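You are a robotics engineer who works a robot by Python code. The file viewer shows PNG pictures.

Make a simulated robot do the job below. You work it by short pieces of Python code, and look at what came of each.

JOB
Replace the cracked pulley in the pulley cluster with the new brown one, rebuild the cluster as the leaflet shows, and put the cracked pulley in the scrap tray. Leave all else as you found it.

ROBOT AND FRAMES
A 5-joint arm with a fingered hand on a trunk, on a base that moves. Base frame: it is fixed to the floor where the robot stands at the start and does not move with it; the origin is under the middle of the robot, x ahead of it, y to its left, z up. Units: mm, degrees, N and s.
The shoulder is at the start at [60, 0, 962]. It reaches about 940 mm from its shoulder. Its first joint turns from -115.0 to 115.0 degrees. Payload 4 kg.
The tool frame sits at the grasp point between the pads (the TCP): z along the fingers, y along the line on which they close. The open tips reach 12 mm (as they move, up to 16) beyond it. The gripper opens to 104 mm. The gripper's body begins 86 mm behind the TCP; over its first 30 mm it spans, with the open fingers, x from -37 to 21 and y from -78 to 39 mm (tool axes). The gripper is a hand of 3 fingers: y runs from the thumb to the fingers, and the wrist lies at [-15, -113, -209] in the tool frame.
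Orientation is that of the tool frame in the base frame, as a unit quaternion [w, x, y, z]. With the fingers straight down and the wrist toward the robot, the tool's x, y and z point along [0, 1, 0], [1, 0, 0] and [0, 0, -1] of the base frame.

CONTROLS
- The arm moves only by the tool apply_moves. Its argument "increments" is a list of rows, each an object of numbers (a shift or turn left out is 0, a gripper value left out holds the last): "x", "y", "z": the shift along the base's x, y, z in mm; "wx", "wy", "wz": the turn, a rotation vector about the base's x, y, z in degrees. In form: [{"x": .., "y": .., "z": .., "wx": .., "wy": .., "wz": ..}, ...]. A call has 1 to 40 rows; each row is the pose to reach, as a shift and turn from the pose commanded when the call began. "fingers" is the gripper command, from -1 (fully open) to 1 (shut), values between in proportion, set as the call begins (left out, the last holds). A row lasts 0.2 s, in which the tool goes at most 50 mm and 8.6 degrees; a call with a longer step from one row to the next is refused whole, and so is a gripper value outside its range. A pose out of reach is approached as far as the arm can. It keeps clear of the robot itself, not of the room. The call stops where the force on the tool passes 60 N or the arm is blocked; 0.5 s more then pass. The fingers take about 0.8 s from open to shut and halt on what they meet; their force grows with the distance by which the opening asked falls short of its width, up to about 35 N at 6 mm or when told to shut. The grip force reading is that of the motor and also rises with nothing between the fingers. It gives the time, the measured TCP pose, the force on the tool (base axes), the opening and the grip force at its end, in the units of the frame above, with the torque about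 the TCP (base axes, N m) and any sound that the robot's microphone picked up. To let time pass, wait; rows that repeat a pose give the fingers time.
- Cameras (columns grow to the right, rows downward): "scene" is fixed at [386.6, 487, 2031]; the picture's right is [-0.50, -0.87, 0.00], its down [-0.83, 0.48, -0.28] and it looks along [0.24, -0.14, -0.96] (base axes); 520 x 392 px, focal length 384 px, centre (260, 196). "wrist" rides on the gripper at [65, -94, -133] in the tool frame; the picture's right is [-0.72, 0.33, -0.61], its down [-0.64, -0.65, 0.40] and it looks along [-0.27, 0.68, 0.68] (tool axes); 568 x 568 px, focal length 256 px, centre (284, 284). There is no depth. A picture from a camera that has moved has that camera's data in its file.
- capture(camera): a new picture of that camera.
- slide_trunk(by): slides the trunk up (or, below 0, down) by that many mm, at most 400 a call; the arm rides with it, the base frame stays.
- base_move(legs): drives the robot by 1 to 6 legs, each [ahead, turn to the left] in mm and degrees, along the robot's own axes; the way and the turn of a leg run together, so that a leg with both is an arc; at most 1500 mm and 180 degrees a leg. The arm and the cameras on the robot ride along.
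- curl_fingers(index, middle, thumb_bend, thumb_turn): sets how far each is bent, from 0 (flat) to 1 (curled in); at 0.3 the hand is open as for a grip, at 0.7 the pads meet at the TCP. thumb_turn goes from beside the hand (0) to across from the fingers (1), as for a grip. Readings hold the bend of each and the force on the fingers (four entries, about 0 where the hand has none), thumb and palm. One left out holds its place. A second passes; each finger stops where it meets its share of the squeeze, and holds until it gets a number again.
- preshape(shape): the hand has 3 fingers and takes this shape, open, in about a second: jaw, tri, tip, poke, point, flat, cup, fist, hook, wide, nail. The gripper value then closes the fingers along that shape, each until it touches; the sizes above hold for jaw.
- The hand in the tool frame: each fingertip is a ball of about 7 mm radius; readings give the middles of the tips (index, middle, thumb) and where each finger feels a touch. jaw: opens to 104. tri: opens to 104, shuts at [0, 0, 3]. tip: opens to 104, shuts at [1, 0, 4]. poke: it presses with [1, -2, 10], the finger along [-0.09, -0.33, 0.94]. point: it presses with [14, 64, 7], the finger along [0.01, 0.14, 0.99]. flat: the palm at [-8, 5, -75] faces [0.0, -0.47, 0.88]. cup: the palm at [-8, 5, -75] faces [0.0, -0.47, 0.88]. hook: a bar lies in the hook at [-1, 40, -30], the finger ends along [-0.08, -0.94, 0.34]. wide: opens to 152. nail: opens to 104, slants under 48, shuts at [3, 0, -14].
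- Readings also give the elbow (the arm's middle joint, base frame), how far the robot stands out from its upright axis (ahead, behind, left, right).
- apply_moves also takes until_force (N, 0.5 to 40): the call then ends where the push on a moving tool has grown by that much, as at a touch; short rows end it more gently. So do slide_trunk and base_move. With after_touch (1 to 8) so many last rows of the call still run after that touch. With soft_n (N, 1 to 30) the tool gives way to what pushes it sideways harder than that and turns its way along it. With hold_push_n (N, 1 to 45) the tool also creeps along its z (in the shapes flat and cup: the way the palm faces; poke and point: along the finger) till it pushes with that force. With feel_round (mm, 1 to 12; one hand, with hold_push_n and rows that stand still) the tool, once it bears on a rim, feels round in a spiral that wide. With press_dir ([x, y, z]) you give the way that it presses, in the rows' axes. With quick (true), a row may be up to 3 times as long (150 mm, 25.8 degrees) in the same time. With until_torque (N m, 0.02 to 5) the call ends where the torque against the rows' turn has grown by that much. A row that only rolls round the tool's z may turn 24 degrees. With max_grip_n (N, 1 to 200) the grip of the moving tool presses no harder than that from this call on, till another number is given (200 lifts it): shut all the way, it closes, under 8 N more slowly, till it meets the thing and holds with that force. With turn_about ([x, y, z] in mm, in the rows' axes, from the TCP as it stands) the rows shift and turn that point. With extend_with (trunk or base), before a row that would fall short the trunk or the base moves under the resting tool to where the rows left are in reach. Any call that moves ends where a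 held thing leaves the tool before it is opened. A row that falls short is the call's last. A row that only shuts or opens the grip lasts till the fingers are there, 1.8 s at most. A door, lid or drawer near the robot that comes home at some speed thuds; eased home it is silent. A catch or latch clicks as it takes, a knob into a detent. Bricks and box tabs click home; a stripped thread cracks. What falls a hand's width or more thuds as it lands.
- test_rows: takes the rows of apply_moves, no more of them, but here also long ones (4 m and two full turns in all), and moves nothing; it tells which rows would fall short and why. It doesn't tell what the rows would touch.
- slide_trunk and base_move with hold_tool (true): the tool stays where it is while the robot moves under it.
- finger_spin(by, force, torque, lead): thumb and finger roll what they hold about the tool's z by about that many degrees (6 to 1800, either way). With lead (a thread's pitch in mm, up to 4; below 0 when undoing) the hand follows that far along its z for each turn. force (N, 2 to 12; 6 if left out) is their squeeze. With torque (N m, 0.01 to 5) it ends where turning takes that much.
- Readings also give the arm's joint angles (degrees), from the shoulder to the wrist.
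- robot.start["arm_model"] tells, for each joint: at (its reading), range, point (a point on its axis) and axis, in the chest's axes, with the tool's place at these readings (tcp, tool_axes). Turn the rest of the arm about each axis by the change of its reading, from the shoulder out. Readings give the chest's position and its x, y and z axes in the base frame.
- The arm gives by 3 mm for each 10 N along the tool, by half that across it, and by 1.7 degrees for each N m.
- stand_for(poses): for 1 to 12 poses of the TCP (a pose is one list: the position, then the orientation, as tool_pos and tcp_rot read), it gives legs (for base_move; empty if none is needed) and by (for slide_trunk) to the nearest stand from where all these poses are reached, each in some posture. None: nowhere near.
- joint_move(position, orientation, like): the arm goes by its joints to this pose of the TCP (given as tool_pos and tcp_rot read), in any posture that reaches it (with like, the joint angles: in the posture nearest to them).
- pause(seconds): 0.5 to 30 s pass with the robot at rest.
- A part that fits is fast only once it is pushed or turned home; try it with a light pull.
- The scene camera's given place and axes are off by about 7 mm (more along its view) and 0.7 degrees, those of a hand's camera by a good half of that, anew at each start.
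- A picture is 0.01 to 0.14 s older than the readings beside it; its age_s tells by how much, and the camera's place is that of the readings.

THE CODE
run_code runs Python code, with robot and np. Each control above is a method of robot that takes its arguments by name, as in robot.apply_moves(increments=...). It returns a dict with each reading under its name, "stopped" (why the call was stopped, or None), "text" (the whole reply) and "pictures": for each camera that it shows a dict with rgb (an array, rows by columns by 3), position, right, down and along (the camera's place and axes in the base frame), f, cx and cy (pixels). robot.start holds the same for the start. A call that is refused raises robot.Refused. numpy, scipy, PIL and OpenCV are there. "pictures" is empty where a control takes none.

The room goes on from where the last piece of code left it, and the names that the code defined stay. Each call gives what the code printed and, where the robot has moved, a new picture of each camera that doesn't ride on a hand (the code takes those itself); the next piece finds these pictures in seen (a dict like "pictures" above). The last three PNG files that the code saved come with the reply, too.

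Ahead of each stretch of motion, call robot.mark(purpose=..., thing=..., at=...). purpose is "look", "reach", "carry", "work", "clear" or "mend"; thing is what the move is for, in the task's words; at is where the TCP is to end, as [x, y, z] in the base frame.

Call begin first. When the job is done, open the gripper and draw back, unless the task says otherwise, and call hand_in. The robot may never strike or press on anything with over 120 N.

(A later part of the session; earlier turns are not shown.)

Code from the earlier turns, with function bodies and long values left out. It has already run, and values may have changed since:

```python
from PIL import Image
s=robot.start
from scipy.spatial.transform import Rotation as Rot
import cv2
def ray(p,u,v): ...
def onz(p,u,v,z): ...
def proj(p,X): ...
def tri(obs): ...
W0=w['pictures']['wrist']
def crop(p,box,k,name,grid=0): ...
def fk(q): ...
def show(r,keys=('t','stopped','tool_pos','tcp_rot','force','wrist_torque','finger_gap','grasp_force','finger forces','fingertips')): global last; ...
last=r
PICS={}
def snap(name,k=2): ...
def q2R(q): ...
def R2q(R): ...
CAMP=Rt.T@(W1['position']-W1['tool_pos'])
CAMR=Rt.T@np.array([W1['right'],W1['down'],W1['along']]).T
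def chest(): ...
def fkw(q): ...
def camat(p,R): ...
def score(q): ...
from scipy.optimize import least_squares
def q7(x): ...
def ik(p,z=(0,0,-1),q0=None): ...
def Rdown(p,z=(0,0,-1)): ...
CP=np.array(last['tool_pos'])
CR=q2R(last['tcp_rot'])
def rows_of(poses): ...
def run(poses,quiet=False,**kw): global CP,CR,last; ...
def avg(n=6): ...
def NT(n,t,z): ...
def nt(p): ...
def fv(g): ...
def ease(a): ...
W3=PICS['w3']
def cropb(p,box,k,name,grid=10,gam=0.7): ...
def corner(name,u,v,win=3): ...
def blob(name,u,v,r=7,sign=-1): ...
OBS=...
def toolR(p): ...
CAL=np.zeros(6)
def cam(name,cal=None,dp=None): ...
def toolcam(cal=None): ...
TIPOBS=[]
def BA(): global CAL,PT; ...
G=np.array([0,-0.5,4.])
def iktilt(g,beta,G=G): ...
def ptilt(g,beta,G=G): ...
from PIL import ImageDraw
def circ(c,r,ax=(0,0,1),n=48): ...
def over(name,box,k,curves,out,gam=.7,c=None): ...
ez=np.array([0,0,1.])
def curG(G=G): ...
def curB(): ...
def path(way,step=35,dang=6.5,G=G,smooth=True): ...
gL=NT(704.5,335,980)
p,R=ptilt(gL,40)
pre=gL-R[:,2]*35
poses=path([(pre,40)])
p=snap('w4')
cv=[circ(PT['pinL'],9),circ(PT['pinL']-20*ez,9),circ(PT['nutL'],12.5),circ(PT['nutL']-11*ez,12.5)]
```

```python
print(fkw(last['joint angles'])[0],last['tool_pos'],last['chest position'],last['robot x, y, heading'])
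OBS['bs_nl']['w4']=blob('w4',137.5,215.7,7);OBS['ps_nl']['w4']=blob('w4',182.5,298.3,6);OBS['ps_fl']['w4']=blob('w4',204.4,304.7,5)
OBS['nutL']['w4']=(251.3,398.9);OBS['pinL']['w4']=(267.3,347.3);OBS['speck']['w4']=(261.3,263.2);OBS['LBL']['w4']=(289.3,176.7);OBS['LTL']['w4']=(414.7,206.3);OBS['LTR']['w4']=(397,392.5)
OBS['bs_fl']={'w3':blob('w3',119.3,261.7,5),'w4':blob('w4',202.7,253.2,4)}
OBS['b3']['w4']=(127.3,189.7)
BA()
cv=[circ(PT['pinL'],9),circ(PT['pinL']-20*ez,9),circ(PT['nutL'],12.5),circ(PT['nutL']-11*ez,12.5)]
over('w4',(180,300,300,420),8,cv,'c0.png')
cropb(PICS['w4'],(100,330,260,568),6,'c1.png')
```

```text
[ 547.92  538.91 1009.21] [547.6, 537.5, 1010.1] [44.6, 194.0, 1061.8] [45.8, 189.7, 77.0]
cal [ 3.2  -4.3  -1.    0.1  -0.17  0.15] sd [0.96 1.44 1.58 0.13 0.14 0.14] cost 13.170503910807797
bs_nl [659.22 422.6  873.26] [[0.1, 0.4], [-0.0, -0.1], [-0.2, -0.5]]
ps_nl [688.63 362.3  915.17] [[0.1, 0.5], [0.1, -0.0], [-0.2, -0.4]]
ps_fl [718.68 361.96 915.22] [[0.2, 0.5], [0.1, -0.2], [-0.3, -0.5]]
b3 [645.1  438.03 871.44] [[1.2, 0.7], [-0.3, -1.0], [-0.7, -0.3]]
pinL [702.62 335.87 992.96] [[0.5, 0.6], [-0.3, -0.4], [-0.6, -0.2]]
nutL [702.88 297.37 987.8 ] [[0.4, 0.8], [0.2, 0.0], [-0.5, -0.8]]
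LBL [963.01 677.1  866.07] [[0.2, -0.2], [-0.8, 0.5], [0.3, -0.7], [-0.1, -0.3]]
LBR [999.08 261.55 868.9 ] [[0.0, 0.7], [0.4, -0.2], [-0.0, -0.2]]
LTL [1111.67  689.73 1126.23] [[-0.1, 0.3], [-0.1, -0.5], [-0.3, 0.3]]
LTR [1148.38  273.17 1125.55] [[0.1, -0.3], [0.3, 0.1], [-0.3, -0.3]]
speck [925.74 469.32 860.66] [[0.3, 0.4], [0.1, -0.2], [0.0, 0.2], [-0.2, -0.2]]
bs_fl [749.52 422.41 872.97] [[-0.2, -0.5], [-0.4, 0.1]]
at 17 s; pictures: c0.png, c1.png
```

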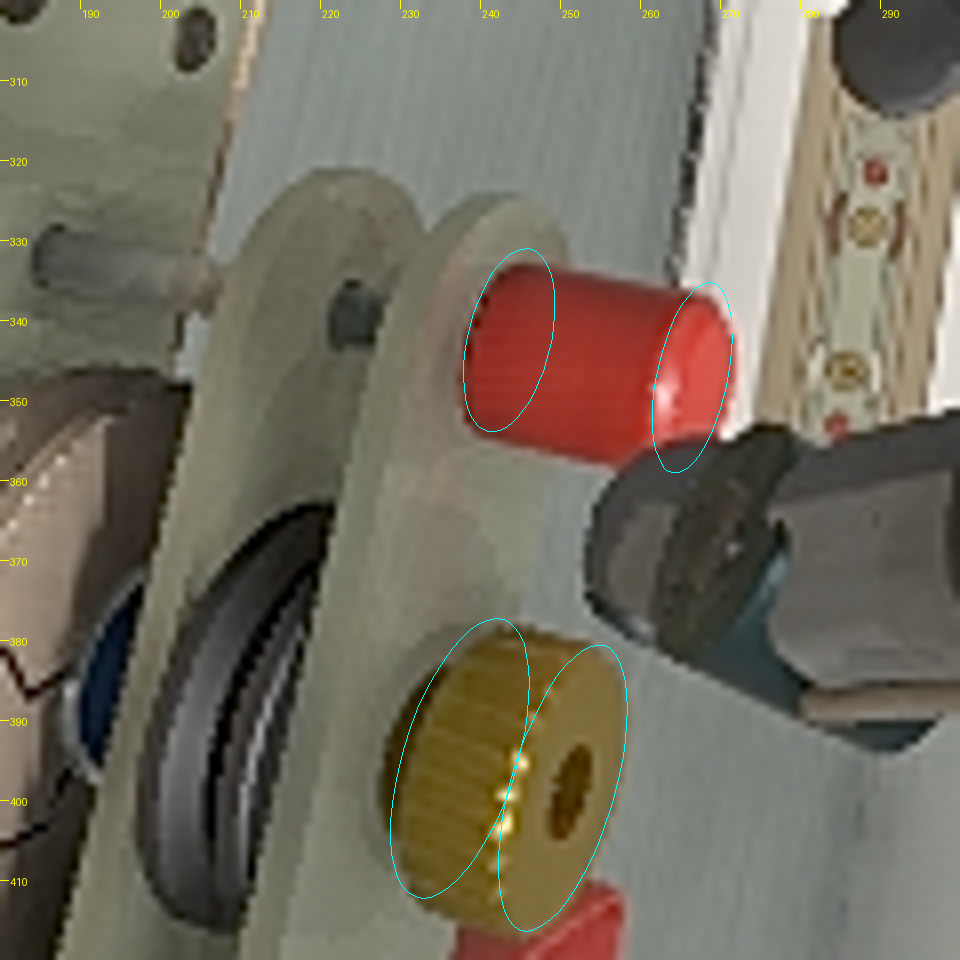

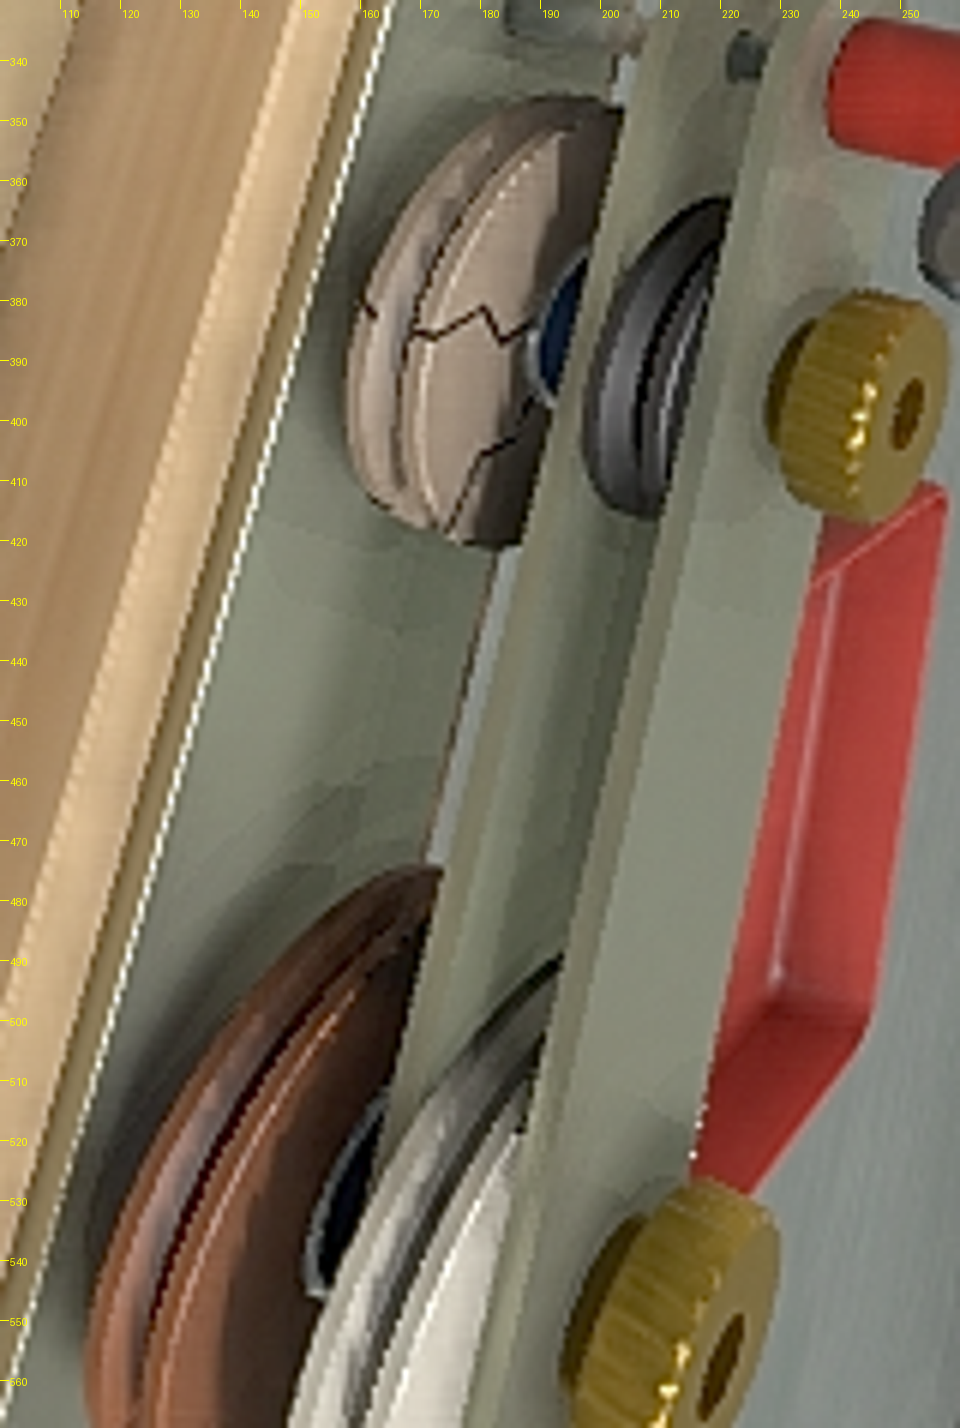

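```python
def run(poses,quiet=False,**kw):
    global CP,CR,last
    r=robot.apply_moves(increments=rows_of(poses),**kw);last=r
    e=np.array(r['tool_pos'])-poses[-1][0];er=np.degrees(Rot.from_matrix(q2R(r['tcp_rot'])@poses[-1][1].T).as_rotvec())
    CP=np.array(r['tool_pos']);CR=q2R(r['tcp_rot'])
    if not quiet: rep(r,e,er)
    return r
def rep(r,e=None,er=None):
    R=q2R(r['tcp_rot'])
    print(f"t={r['t']} stop={r['stopped']} G={nt(np.array(r['tool_pos'])+R@G)} F(n,t,z)={nt(r['force'])} T={nt(r['wrist_torque'])} gap={r['finger_gap']} grip={r['grasp_force']} ff={r['finger forces']} tips={r['fingertips']}"+(f" err={nt(e)} {er}" if e is not None else ''))
    extra={k:r[k] for k in r if k not in s and k not in('pictures','text') and not k.startswith('joints allow')}
    if extra: print('    ',extra)
def sync(r):
    global CP,CR,last
    last=r;CP=np.array(r['tool_pos']);CR=q2R(r['tcp_rot']);rep(r)
def grip(v,n=1,**kw):
    return run([(CP,CR)]*n,fingers=v,**kw)
def mark(purpose,thing,g): robot.mark(purpose=purpose,thing=thing,at=[float(a) for a in np.array(g)+[0,0,4]])
sync(last)
gL=NT(702.6,336,984)
r=run(path([(gL,40)],step=15))
p=snap('w5',0)
cv=[circ(PT['pinL'],9),circ(PT['pinL']-20*ez,9),circ(PT['nutL'],12.5),circ(PT['nutL']-11*ez,12.5)]
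over('w5',(220,280,340,420),8,cv,'c0.png')
```

```text
t=16.6 stop=None G=[ 685.71  346.07 1007.04] F(n,t,z)=[-0.16  0.16 -0.7 ] T=[0.   0.01 0.  ] gap=38.5 grip=0.0 ff=[0.0, 0.1, 0.1, 0.0, 0.0, 0.0] tips=[[-0.3, 26.5, 5.3], [-8.6, -4.2, -46.5], [0.0, -27.6, 2.8]]
t=17.9 stop=None G=[702.64 336.7  982.94] F(n,t,z)=[ 0.08 -1.07 -0.4 ] T=[ 0.02 -0.01  0.  ] gap=38.5 grip=0.1 ff=[0.0, 0.0, 0.1, 0.0, 0.1, 0.0] tips=[[-0.3, 26.5, 5.3], [-8.6, -4.2, -46.5], [0.0, -27.6, 2.8]] err=[ 0.05  0.7  -1.06] [-0.02 -0.06  0.21]
at 18 s; pictures: scene, c0.png
```

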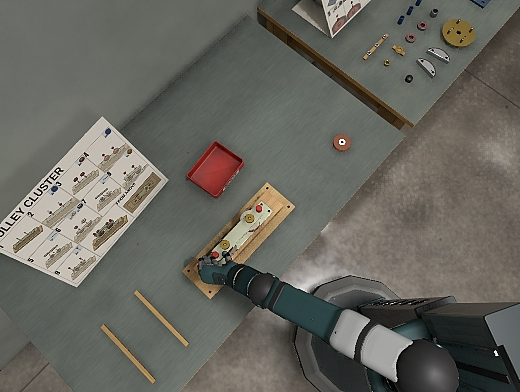

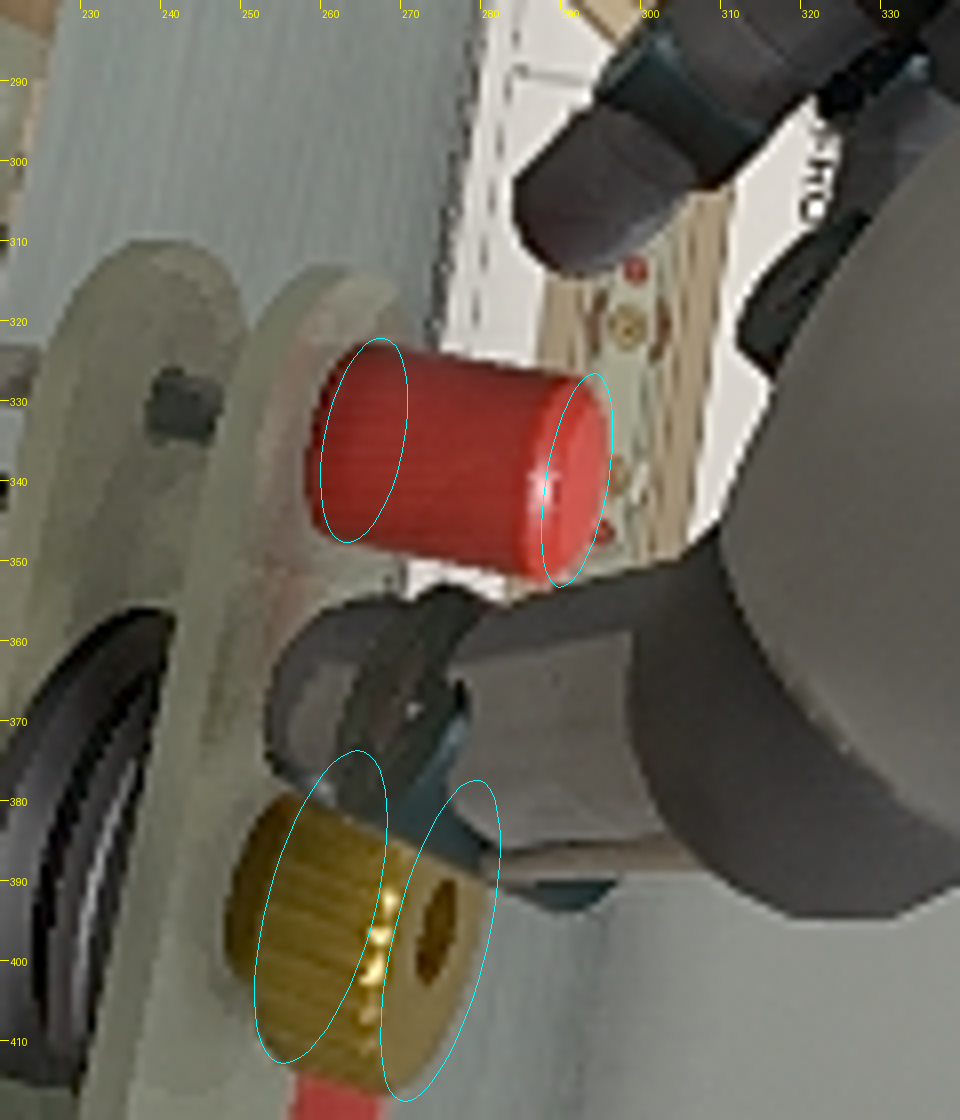

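```python
r=grip(1,max_grip_n=20)
p=snap('w6',0)
g0=curG();R0=CR.copy();P0=CP.copy()
mark('work','left red pin',g0+ez*15)
r=run([(P0+ez*d,R0) for d in(2,5,10,15)])
p=snap('w7',0)
cropb(PICS['w6'],(180,280,340,420),6,'c0.png');cropb(PICS['w7'],(180,280,340,420),6,'c1.png')
```

```text
t=19.8 stop=None G=[702.48 336.53 982.94] F(n,t,z)=[ 0.04 -0.54 -0.6 ] T=[-0.02 -0.   -0.02] gap=12.4 grip=16.3 ff=[12.5, 0.0, 0.0, 0.0, 14.2, 0.1] tips=[[2.4, 10.0, 4.7], [-9.0, -3.2, -51.6], [-0.1, -15.6, 3.6]] err=[-0.16 -0.16  0.  ] [ 0.04 -0.01 -0.11]
     {'mean force': [-0.18, 0.03, 0.17], 'touch': [[0.3, 7.2, 4.7], None, [0.9, -10.3, 3.1]]}
t=21.1 stop=None G=[702.23 337.76 998.83] F(n,t,z)=[-0.51  0.37 -7.8 ] T=[-0.06  0.07  0.  ] gap=10.4 grip=20.7 ff=[16.0, 0.0, 0.0, 0.0, 18.0, 0.0] tips=[[0.9, 9.4, 4.6], [-8.4, -1.9, -57.3], [2.3, -14.8, 3.4]] err=[-0.24  1.23  0.9 ] [-0.1   0.27  0.07]
     {'touch': [[0.0, 6.9, 4.3], None, [1.9, -10.1, 3.6]]}
at 21 s; pictures: scene, c0.png, c1.png
```

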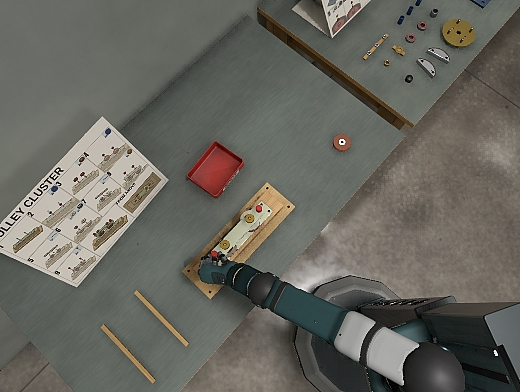

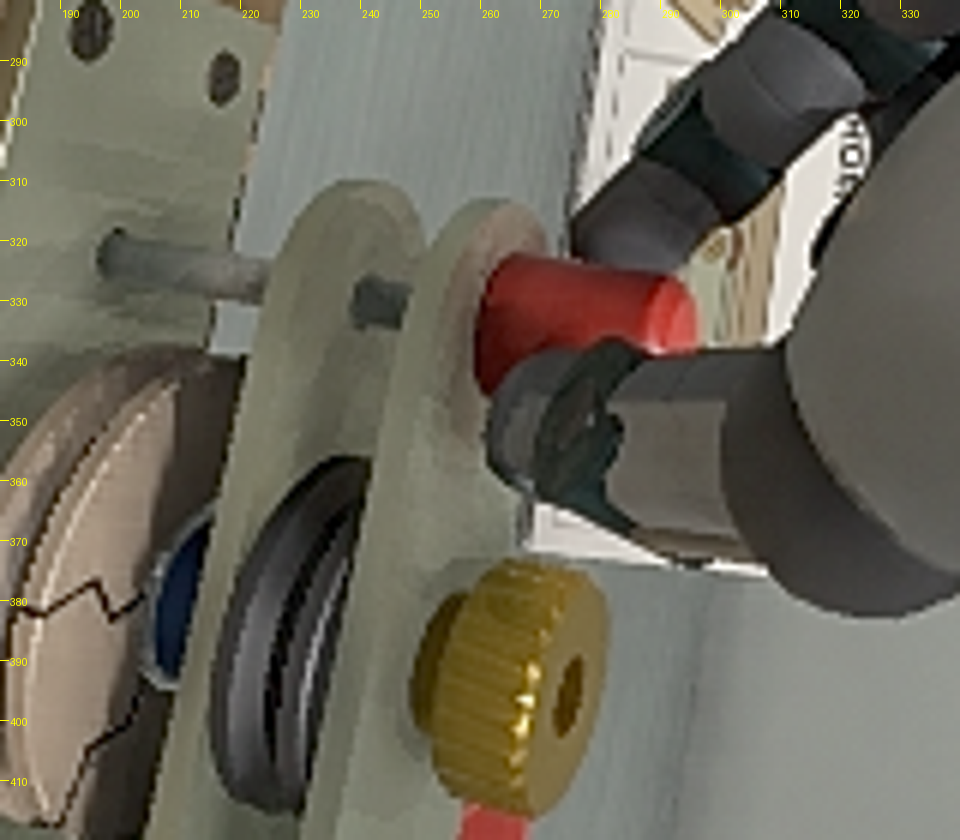

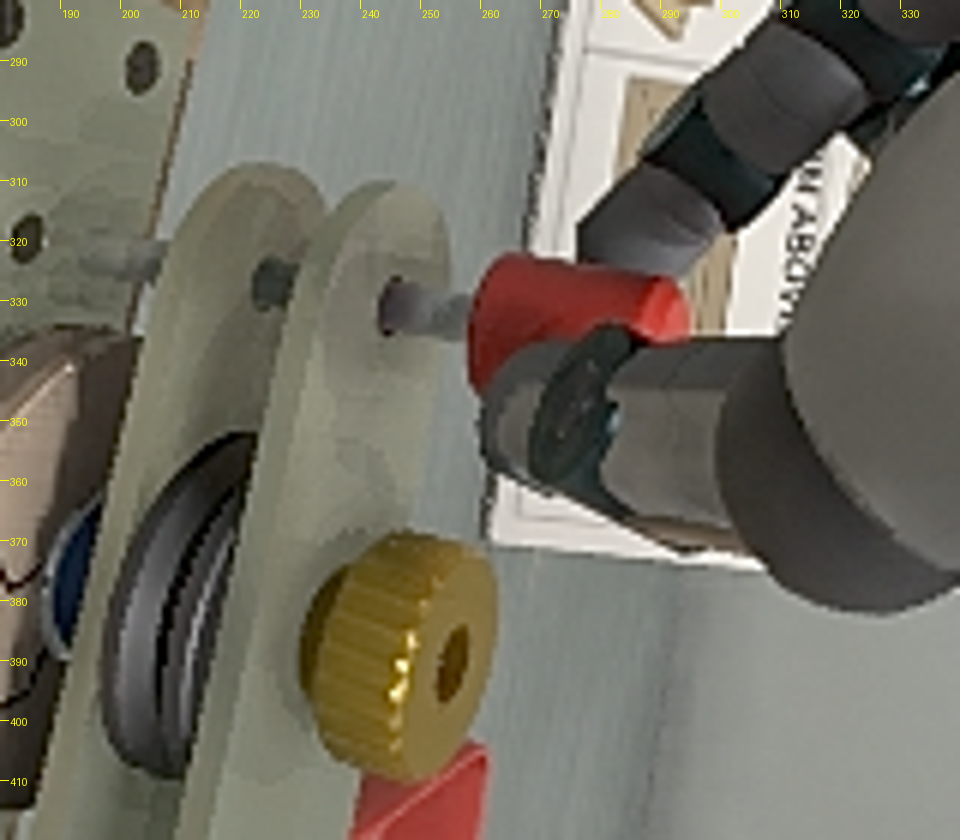

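```python
mark('work','left red pin',g0+ez*82)
r=run([(P0+ez*d,R0) for d in(19,25,32,40,48,56,64,72,79,82)])
p=snap('w8',0)
cropb(PICS['w8'],(130,260,330,400),7,'c0.png')
```

```text
t=23.4 stop=None G=[ 703.62  336.81 1063.84] F(n,t,z)=[ 0.78  0.49 -0.3 ] T=[ 0.03 -0.04  0.  ] gap=10.2 grip=20.3 ff=[17.3, 0.0, 0.0, 0.0, 18.2, 0.0] tips=[[0.9, 9.4, 4.6], [-8.4, -1.9, -57.3], [0.5, -13.5, 3.0]] err=[ 1.13  0.27 -1.1 ] [ 0.07 -0.01  0.15]
     {'touch': [[-0.1, 7.2, 4.8], None, [0.4, -10.1, 2.9]], 'heard': 'pop'}
at 23 s; pictures: scene, c0.png
```

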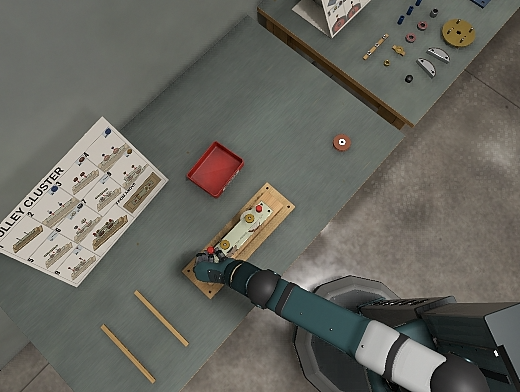

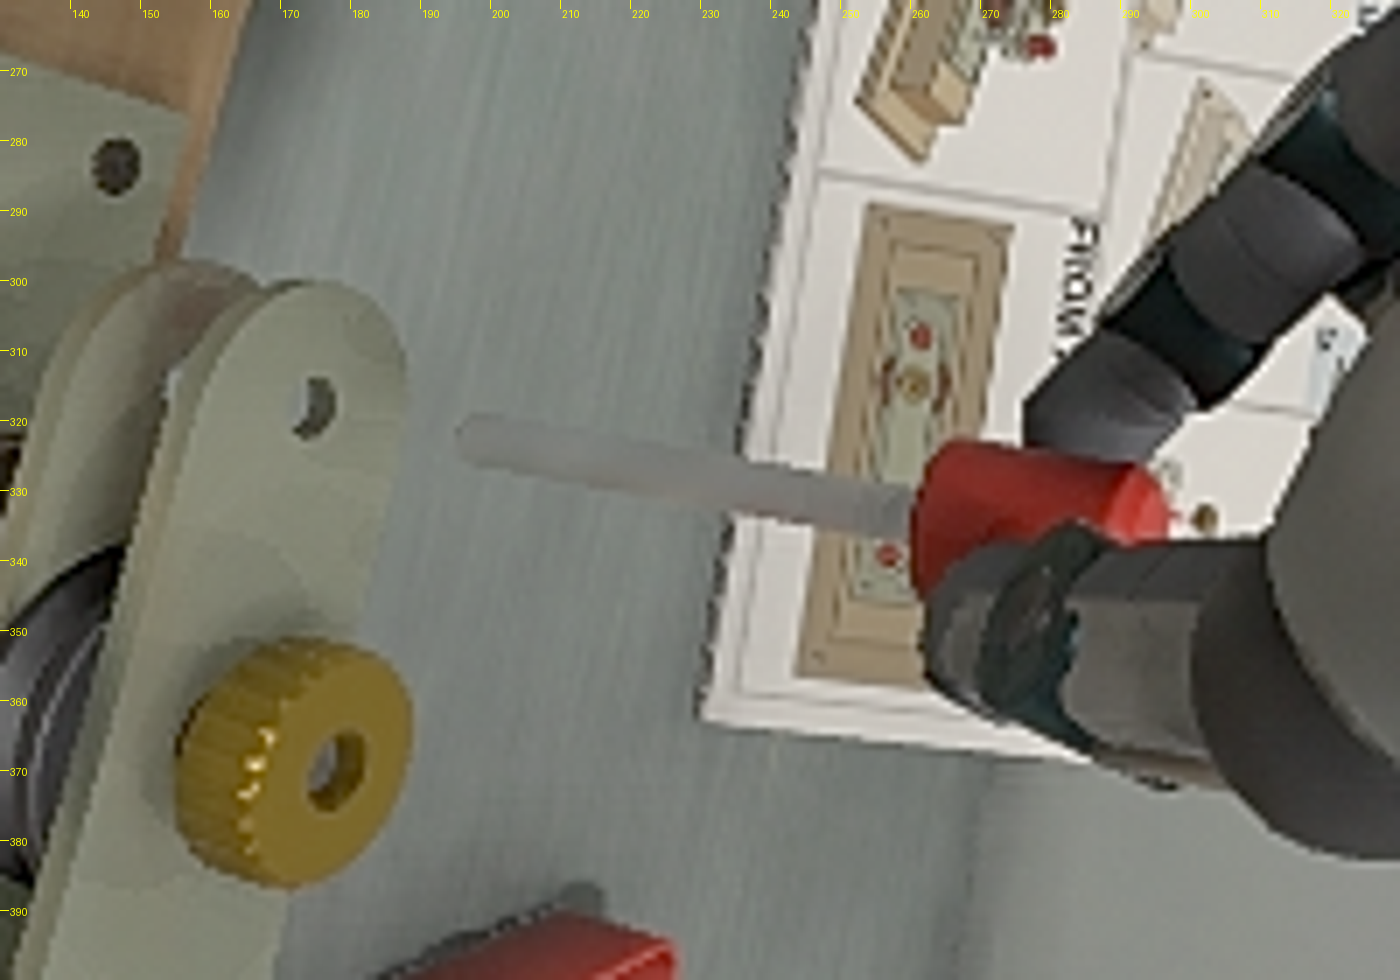

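```python
OBS['nutL']['w8']=(177.9,369.9);OBS['ps_fl']['w8']=blob('w8',146.4,283.8,6)
PARK={}
PARK['pinL']=NT(612,465,870)
mark('carry','left red pin',PARK['pinL'])
poses=path([(NT(650,410,1040),5),(NT(612,465,920),-44.3),(NT(612,465,880),-44.3)],step=42,dang=7.5)
print(len(poses),robot.test_rows(increments=rows_of(poses))['text'])
r=run(poses)
p=snap('w9')
```

```text
27 every row is in reach
fingertips at the last pose, as now bent (base frame): [[454.0, 627.0, 882.0], [440.0, 577.0, 919.0], [430.0, 627.0, 882.0]]
t=29.3 stop=None G=[610.33 465.41 882.14] F(n,t,z)=[ 0.28  0.23 -0.5 ] T=[-0.   -0.01 -0.01] gap=10.0 grip=19.9 ff=[16.7, 0.0, 0.1, 0.0, 17.1, 0.0] tips=[[0.9, 9.4, 4.6], [-8.4, -1.9, -57.3], [0.2, -14.5, 1.6]] err=[-1.64  0.43  2.14] [-0.02  0.    0.16]
     {'touch': [[-0.3, 5.9, 4.6], None, [-1.0, -8.5, 2.8]]}
at 29 s; pictures: scene, w9.png
```

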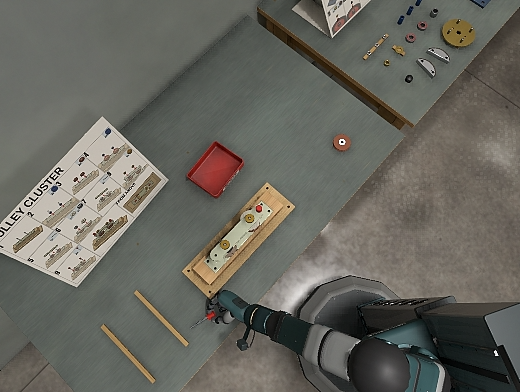

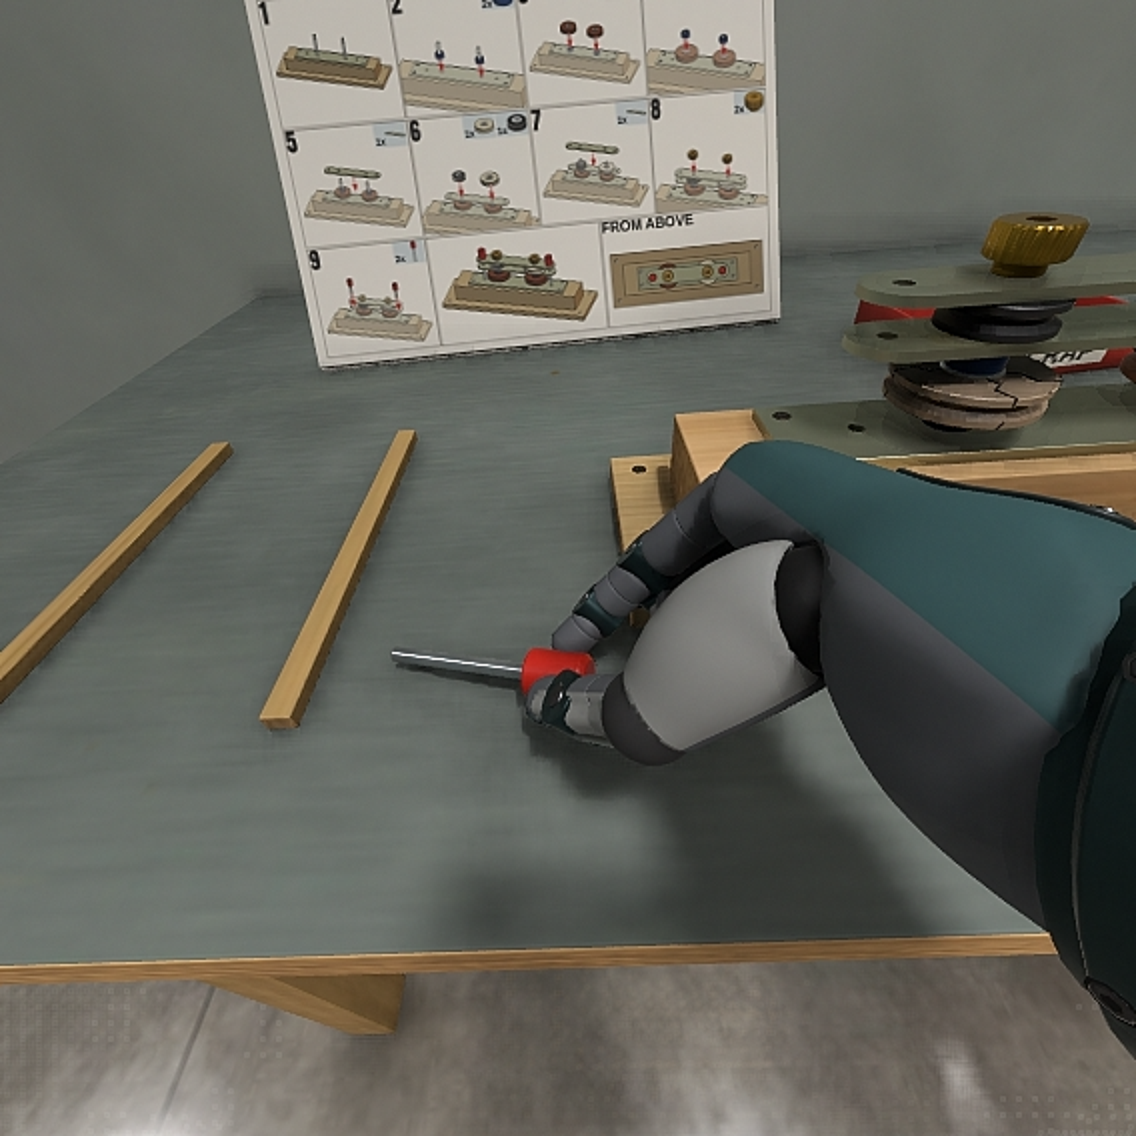

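```python
def down(d,force=2.5,step=2,**kw):
    n=int(np.ceil(d/step));P=CP.copy();R=CR.copy()
    return run([(P-ez*d*(i+1)/n,R) for i in range(n)],until_force=force,**kw)
r=down(18,2.0)
p=snap('w10',0);cropb(p,(170,270,370,400),6,'c0.png')
```

```text
t=31.0 stop=stopped in row 6: the force on the tool changed by as much as was asked; the commanded pose now lies on the row's line, as far along as the tool got G=[610.12 464.74 874.53] F(n,t,z)=[-0.19  0.06  1.2 ] T=[-0.03 -0.02 -0.01] gap=10.0 grip=20.4 ff=[17.4, 0.0, 0.1, 0.0, 17.3, 0.1] tips=[[0.9, 9.4, 4.6], [-8.4, -1.9, -57.3], [0.1, -14.5, 2.7]] err=[-0.21 -0.67 10.4 ] [-0.15  0.06 -0.15]
     {'touch': [[0.3, 6.8, 4.0], None, [-1.0, -9.1, 3.9]], 'stopped in row 6': "the force on the tool changed by as much as was asked; the commanded pose now lies on the row's line, as far along as the tool got"}
at 31 s; pictures: scene, c0.png
```

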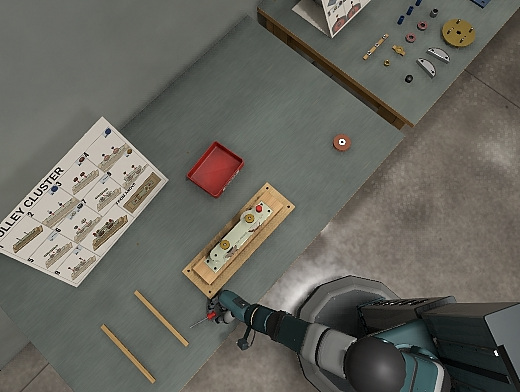

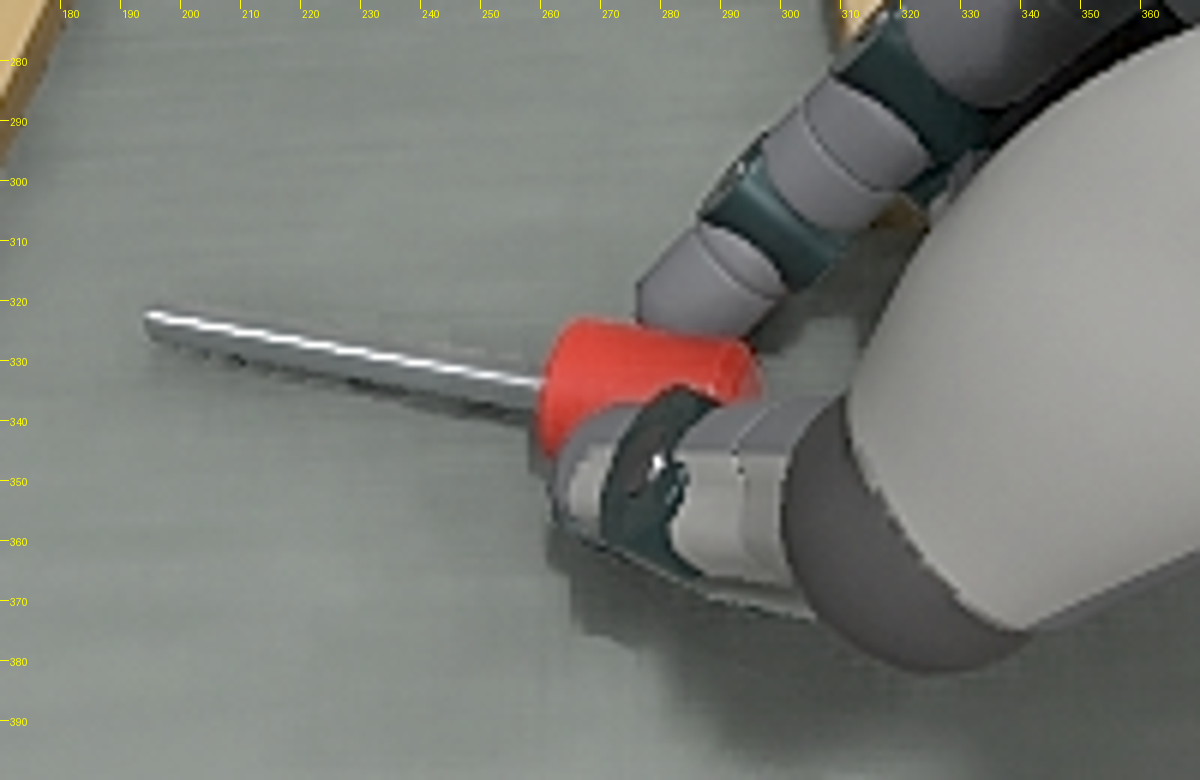

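```python
def rep(r,e=None,er=None):
    R=q2R(r['tcp_rot']);st=r['stopped']
    print(f"t={r['t']} stop={st[:70] if st else None} G={nt(np.array(r['tool_pos'])+R@G)} F={nt(r['force'])} T={nt(r['wrist_torque'])} gap={r['finger_gap']} grip={r['grasp_force']} ff={r['finger forces']} tips={r['fingertips']}"+(f" err={nt(e)}" if e is not None else ''))
    extra={k:r[k] for k in r if k not in s and k not in('pictures','text') and not k.startswith('joints allow') and not k.startswith('stopped in')}
    if extra: print('    ',extra)
r=down(6,3.0,step=1)
p=snap('w11',0);cropb(p,(170,270,370,400),6,'c0.png')
```

```text
t=32.5 stop=stopped in row 5: the force on the tool changed by as much as was aske G=[610.58 463.86 873.33] F=[ 0.23 -0.6   1.4 ] T=[ 0.04 -0.02 -0.02] gap=10.0 grip=19.8 ff=[18.0, 0.0, 0.0, 0.0, 17.1, 0.0] tips=[[0.9, 9.4, 4.6], [-8.4, -1.9, -57.3], [0.5, -14.1, 3.2]] err=[ 0.46 -0.88  4.8 ]
     {'touch': [[0.6, 7.4, 3.9], None, [-0.1, -8.8, 3.1]]}
at 32 s; pictures: scene, c0.png
```

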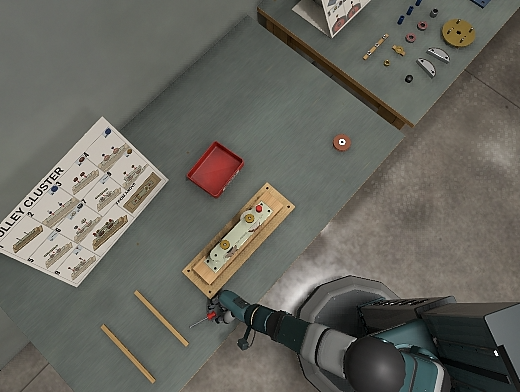

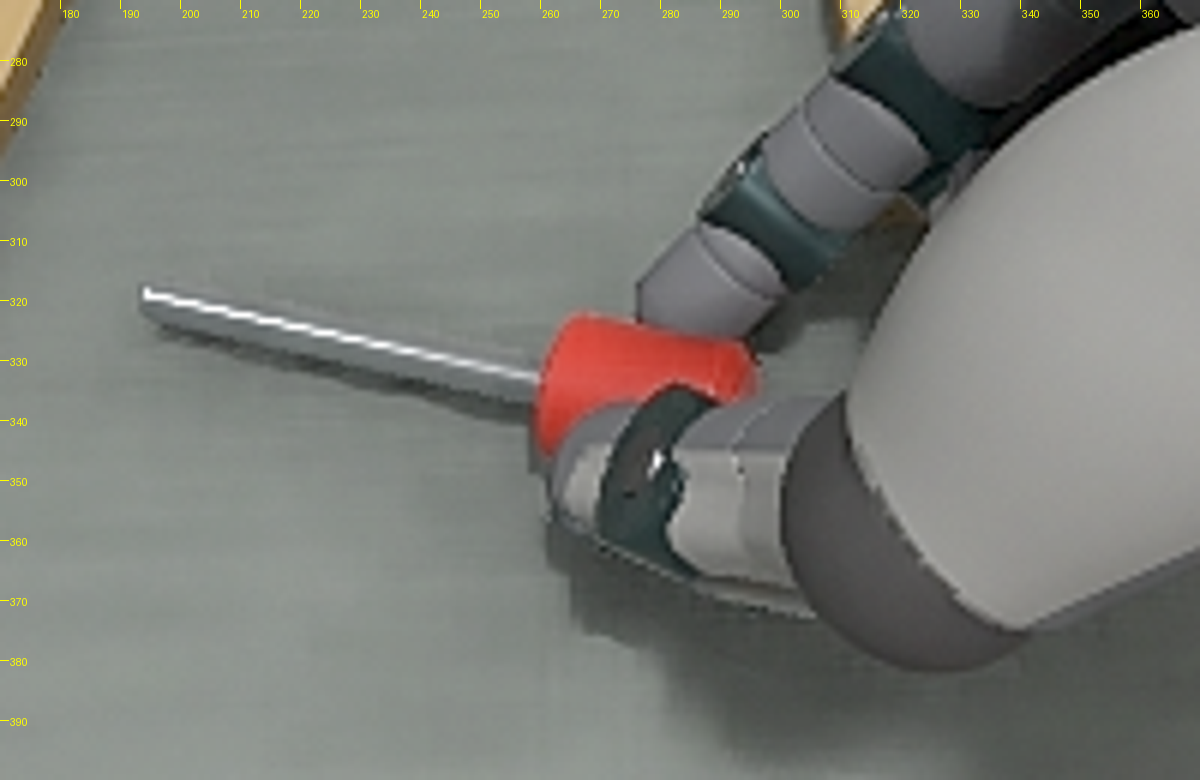

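```python
PARK['pinL']=curG()
mark('clear','left red pin',curG())
r=grip(fv(36))
p=snap('w12',0);cropb(p,(170,270,370,400),6,'c0.png')
```

```text
t=33.7 stop=None G=[611.58 464.07 872.83] F=[ 1.1   0.18 -0.3 ] T=[ 0.01  0.01 -0.04] gap=36.0 grip=0.1 ff=[0.1, 0.1, 0.0, 0.0, 0.1, 0.0] tips=[[0.0, 25.8, 4.7], [-9.4, -4.3, -48.2], [-0.4, -26.6, 3.8]] err=[ 1.01  0.21 -0.5 ]
     {'mean force': [0.22, -0.07, 0.78]}
at 34 s; pictures: scene, c0.png
```

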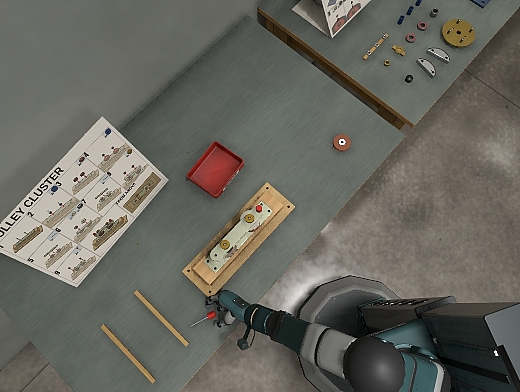

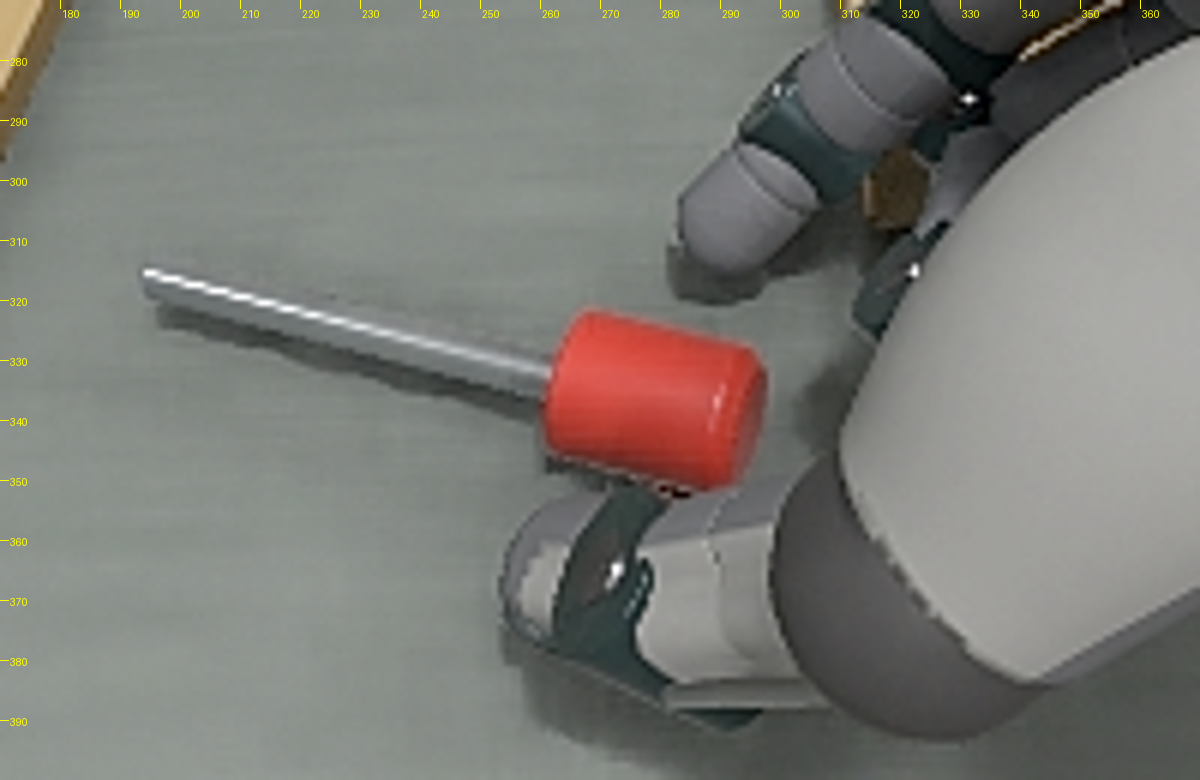

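```python
PARK['pinL']=NT(611,464.2,873.2)
pR=onz(cam('w3'),317.1,411.4,993);print('pinR',nt(pR))
print('nutR',nt(onz(cam('w4'),220.8,557.7,987.8)))
gR=pR-ez*9;p,R=ptilt(gR,-40);pre=gR-R[:,2]*35
mark('reach','right red pin',gR)
poses=path([(NT(605,455,940),-43),(NT(630,330,1020),-40),(NT(665,170,1030),-40),(pre,-40)],step=45,dang=7.5)
print(len(poses))
r=run(poses)
p=snap('w13')
cv=[circ(pR,9),circ(pR-20*ez,9)]
over('w13',(180,260,340,420),7,cv,'c0.png')
```

```text
pinR [701.04 161.34 993.  ]
nutR [703.77 195.52 987.8 ]
13
t=36.9 stop=None G=[ 683.94  149.14 1009.84] F=[0.72 0.3  0.  ] T=[-0.01 -0.01  0.01] gap=36.3 grip=0.0 ff=[0.1, 0.1, 0.1, 0.1, 0.0, 0.0] tips=[[0.0, 25.8, 4.7], [-8.6, -2.6, -46.9], [-0.4, -26.6, 3.8]] err=[ 0.3   2.05 -0.98]
at 37 s; pictures: scene, w13.png, c0.png
```

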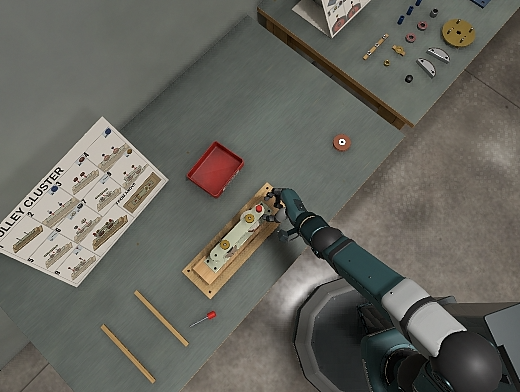

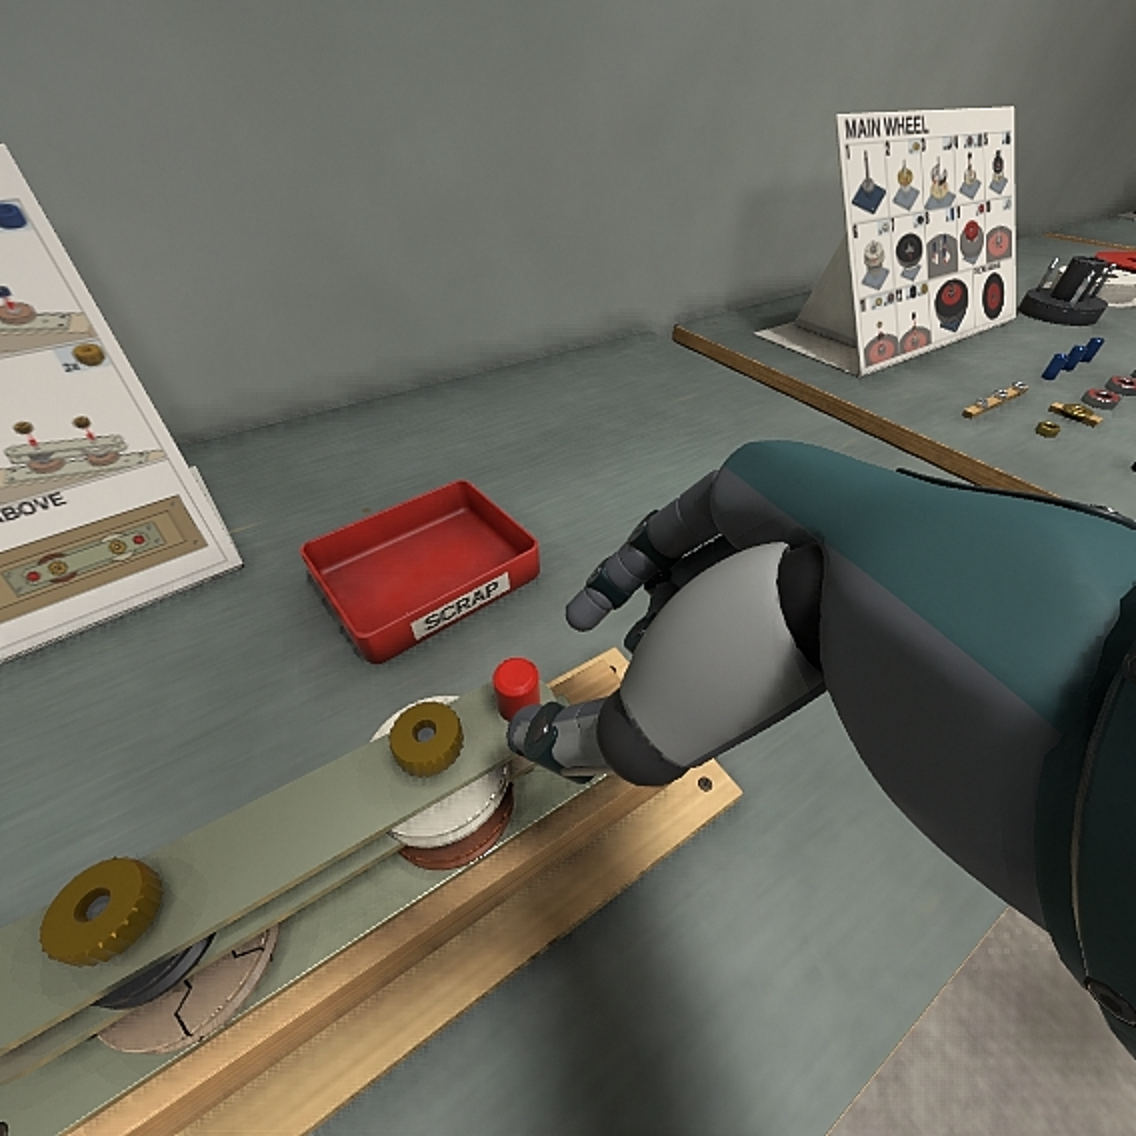

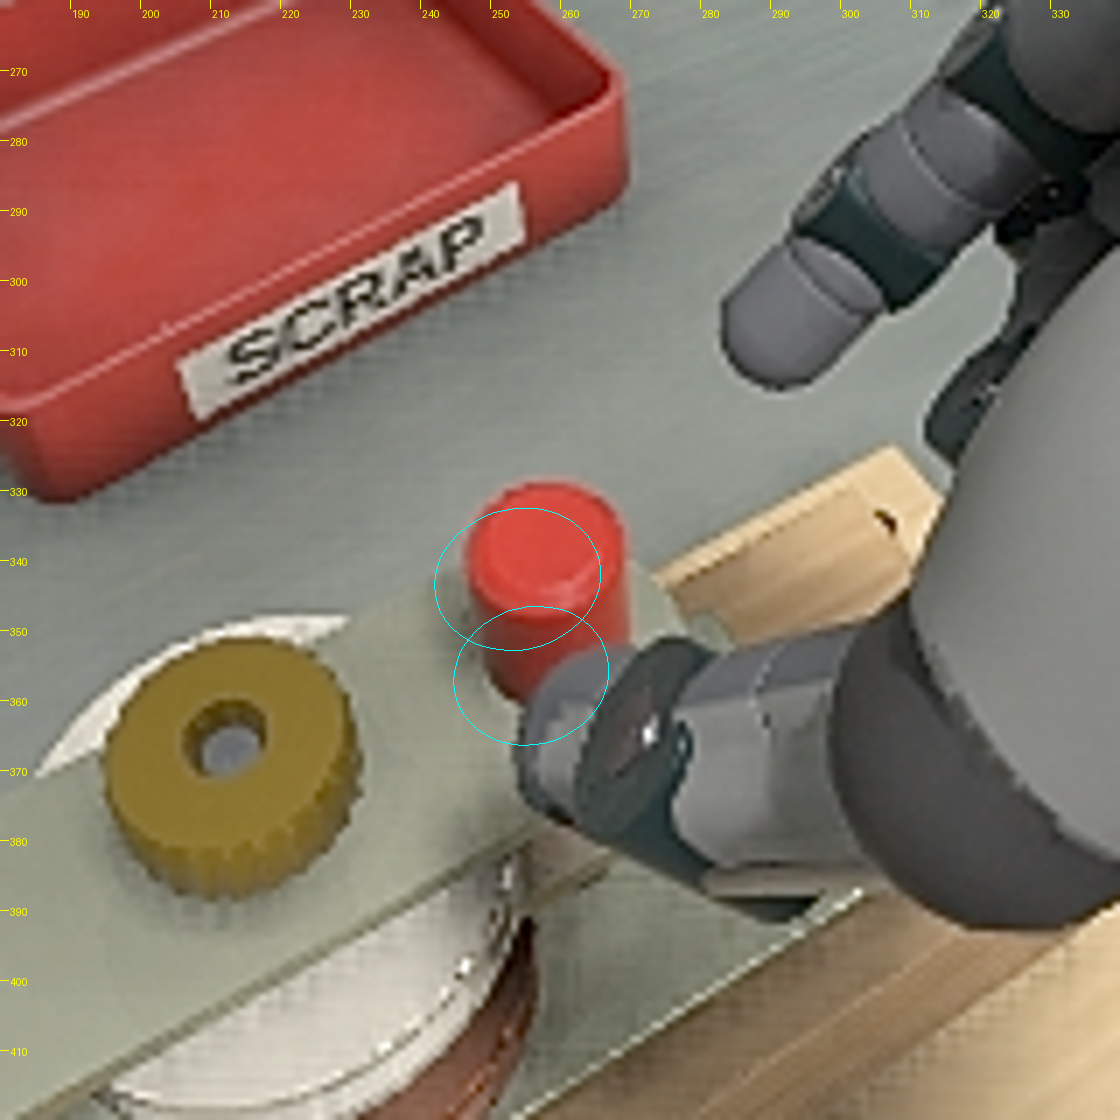

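```python
cropb(PICS['w13'],(10,415,100,495),10,'c0.png');cropb(PICS['w9'],(370,90,568,240),7,'c1.png')
```

```text
at 37 s; pictures: c0.png, c1.png
```

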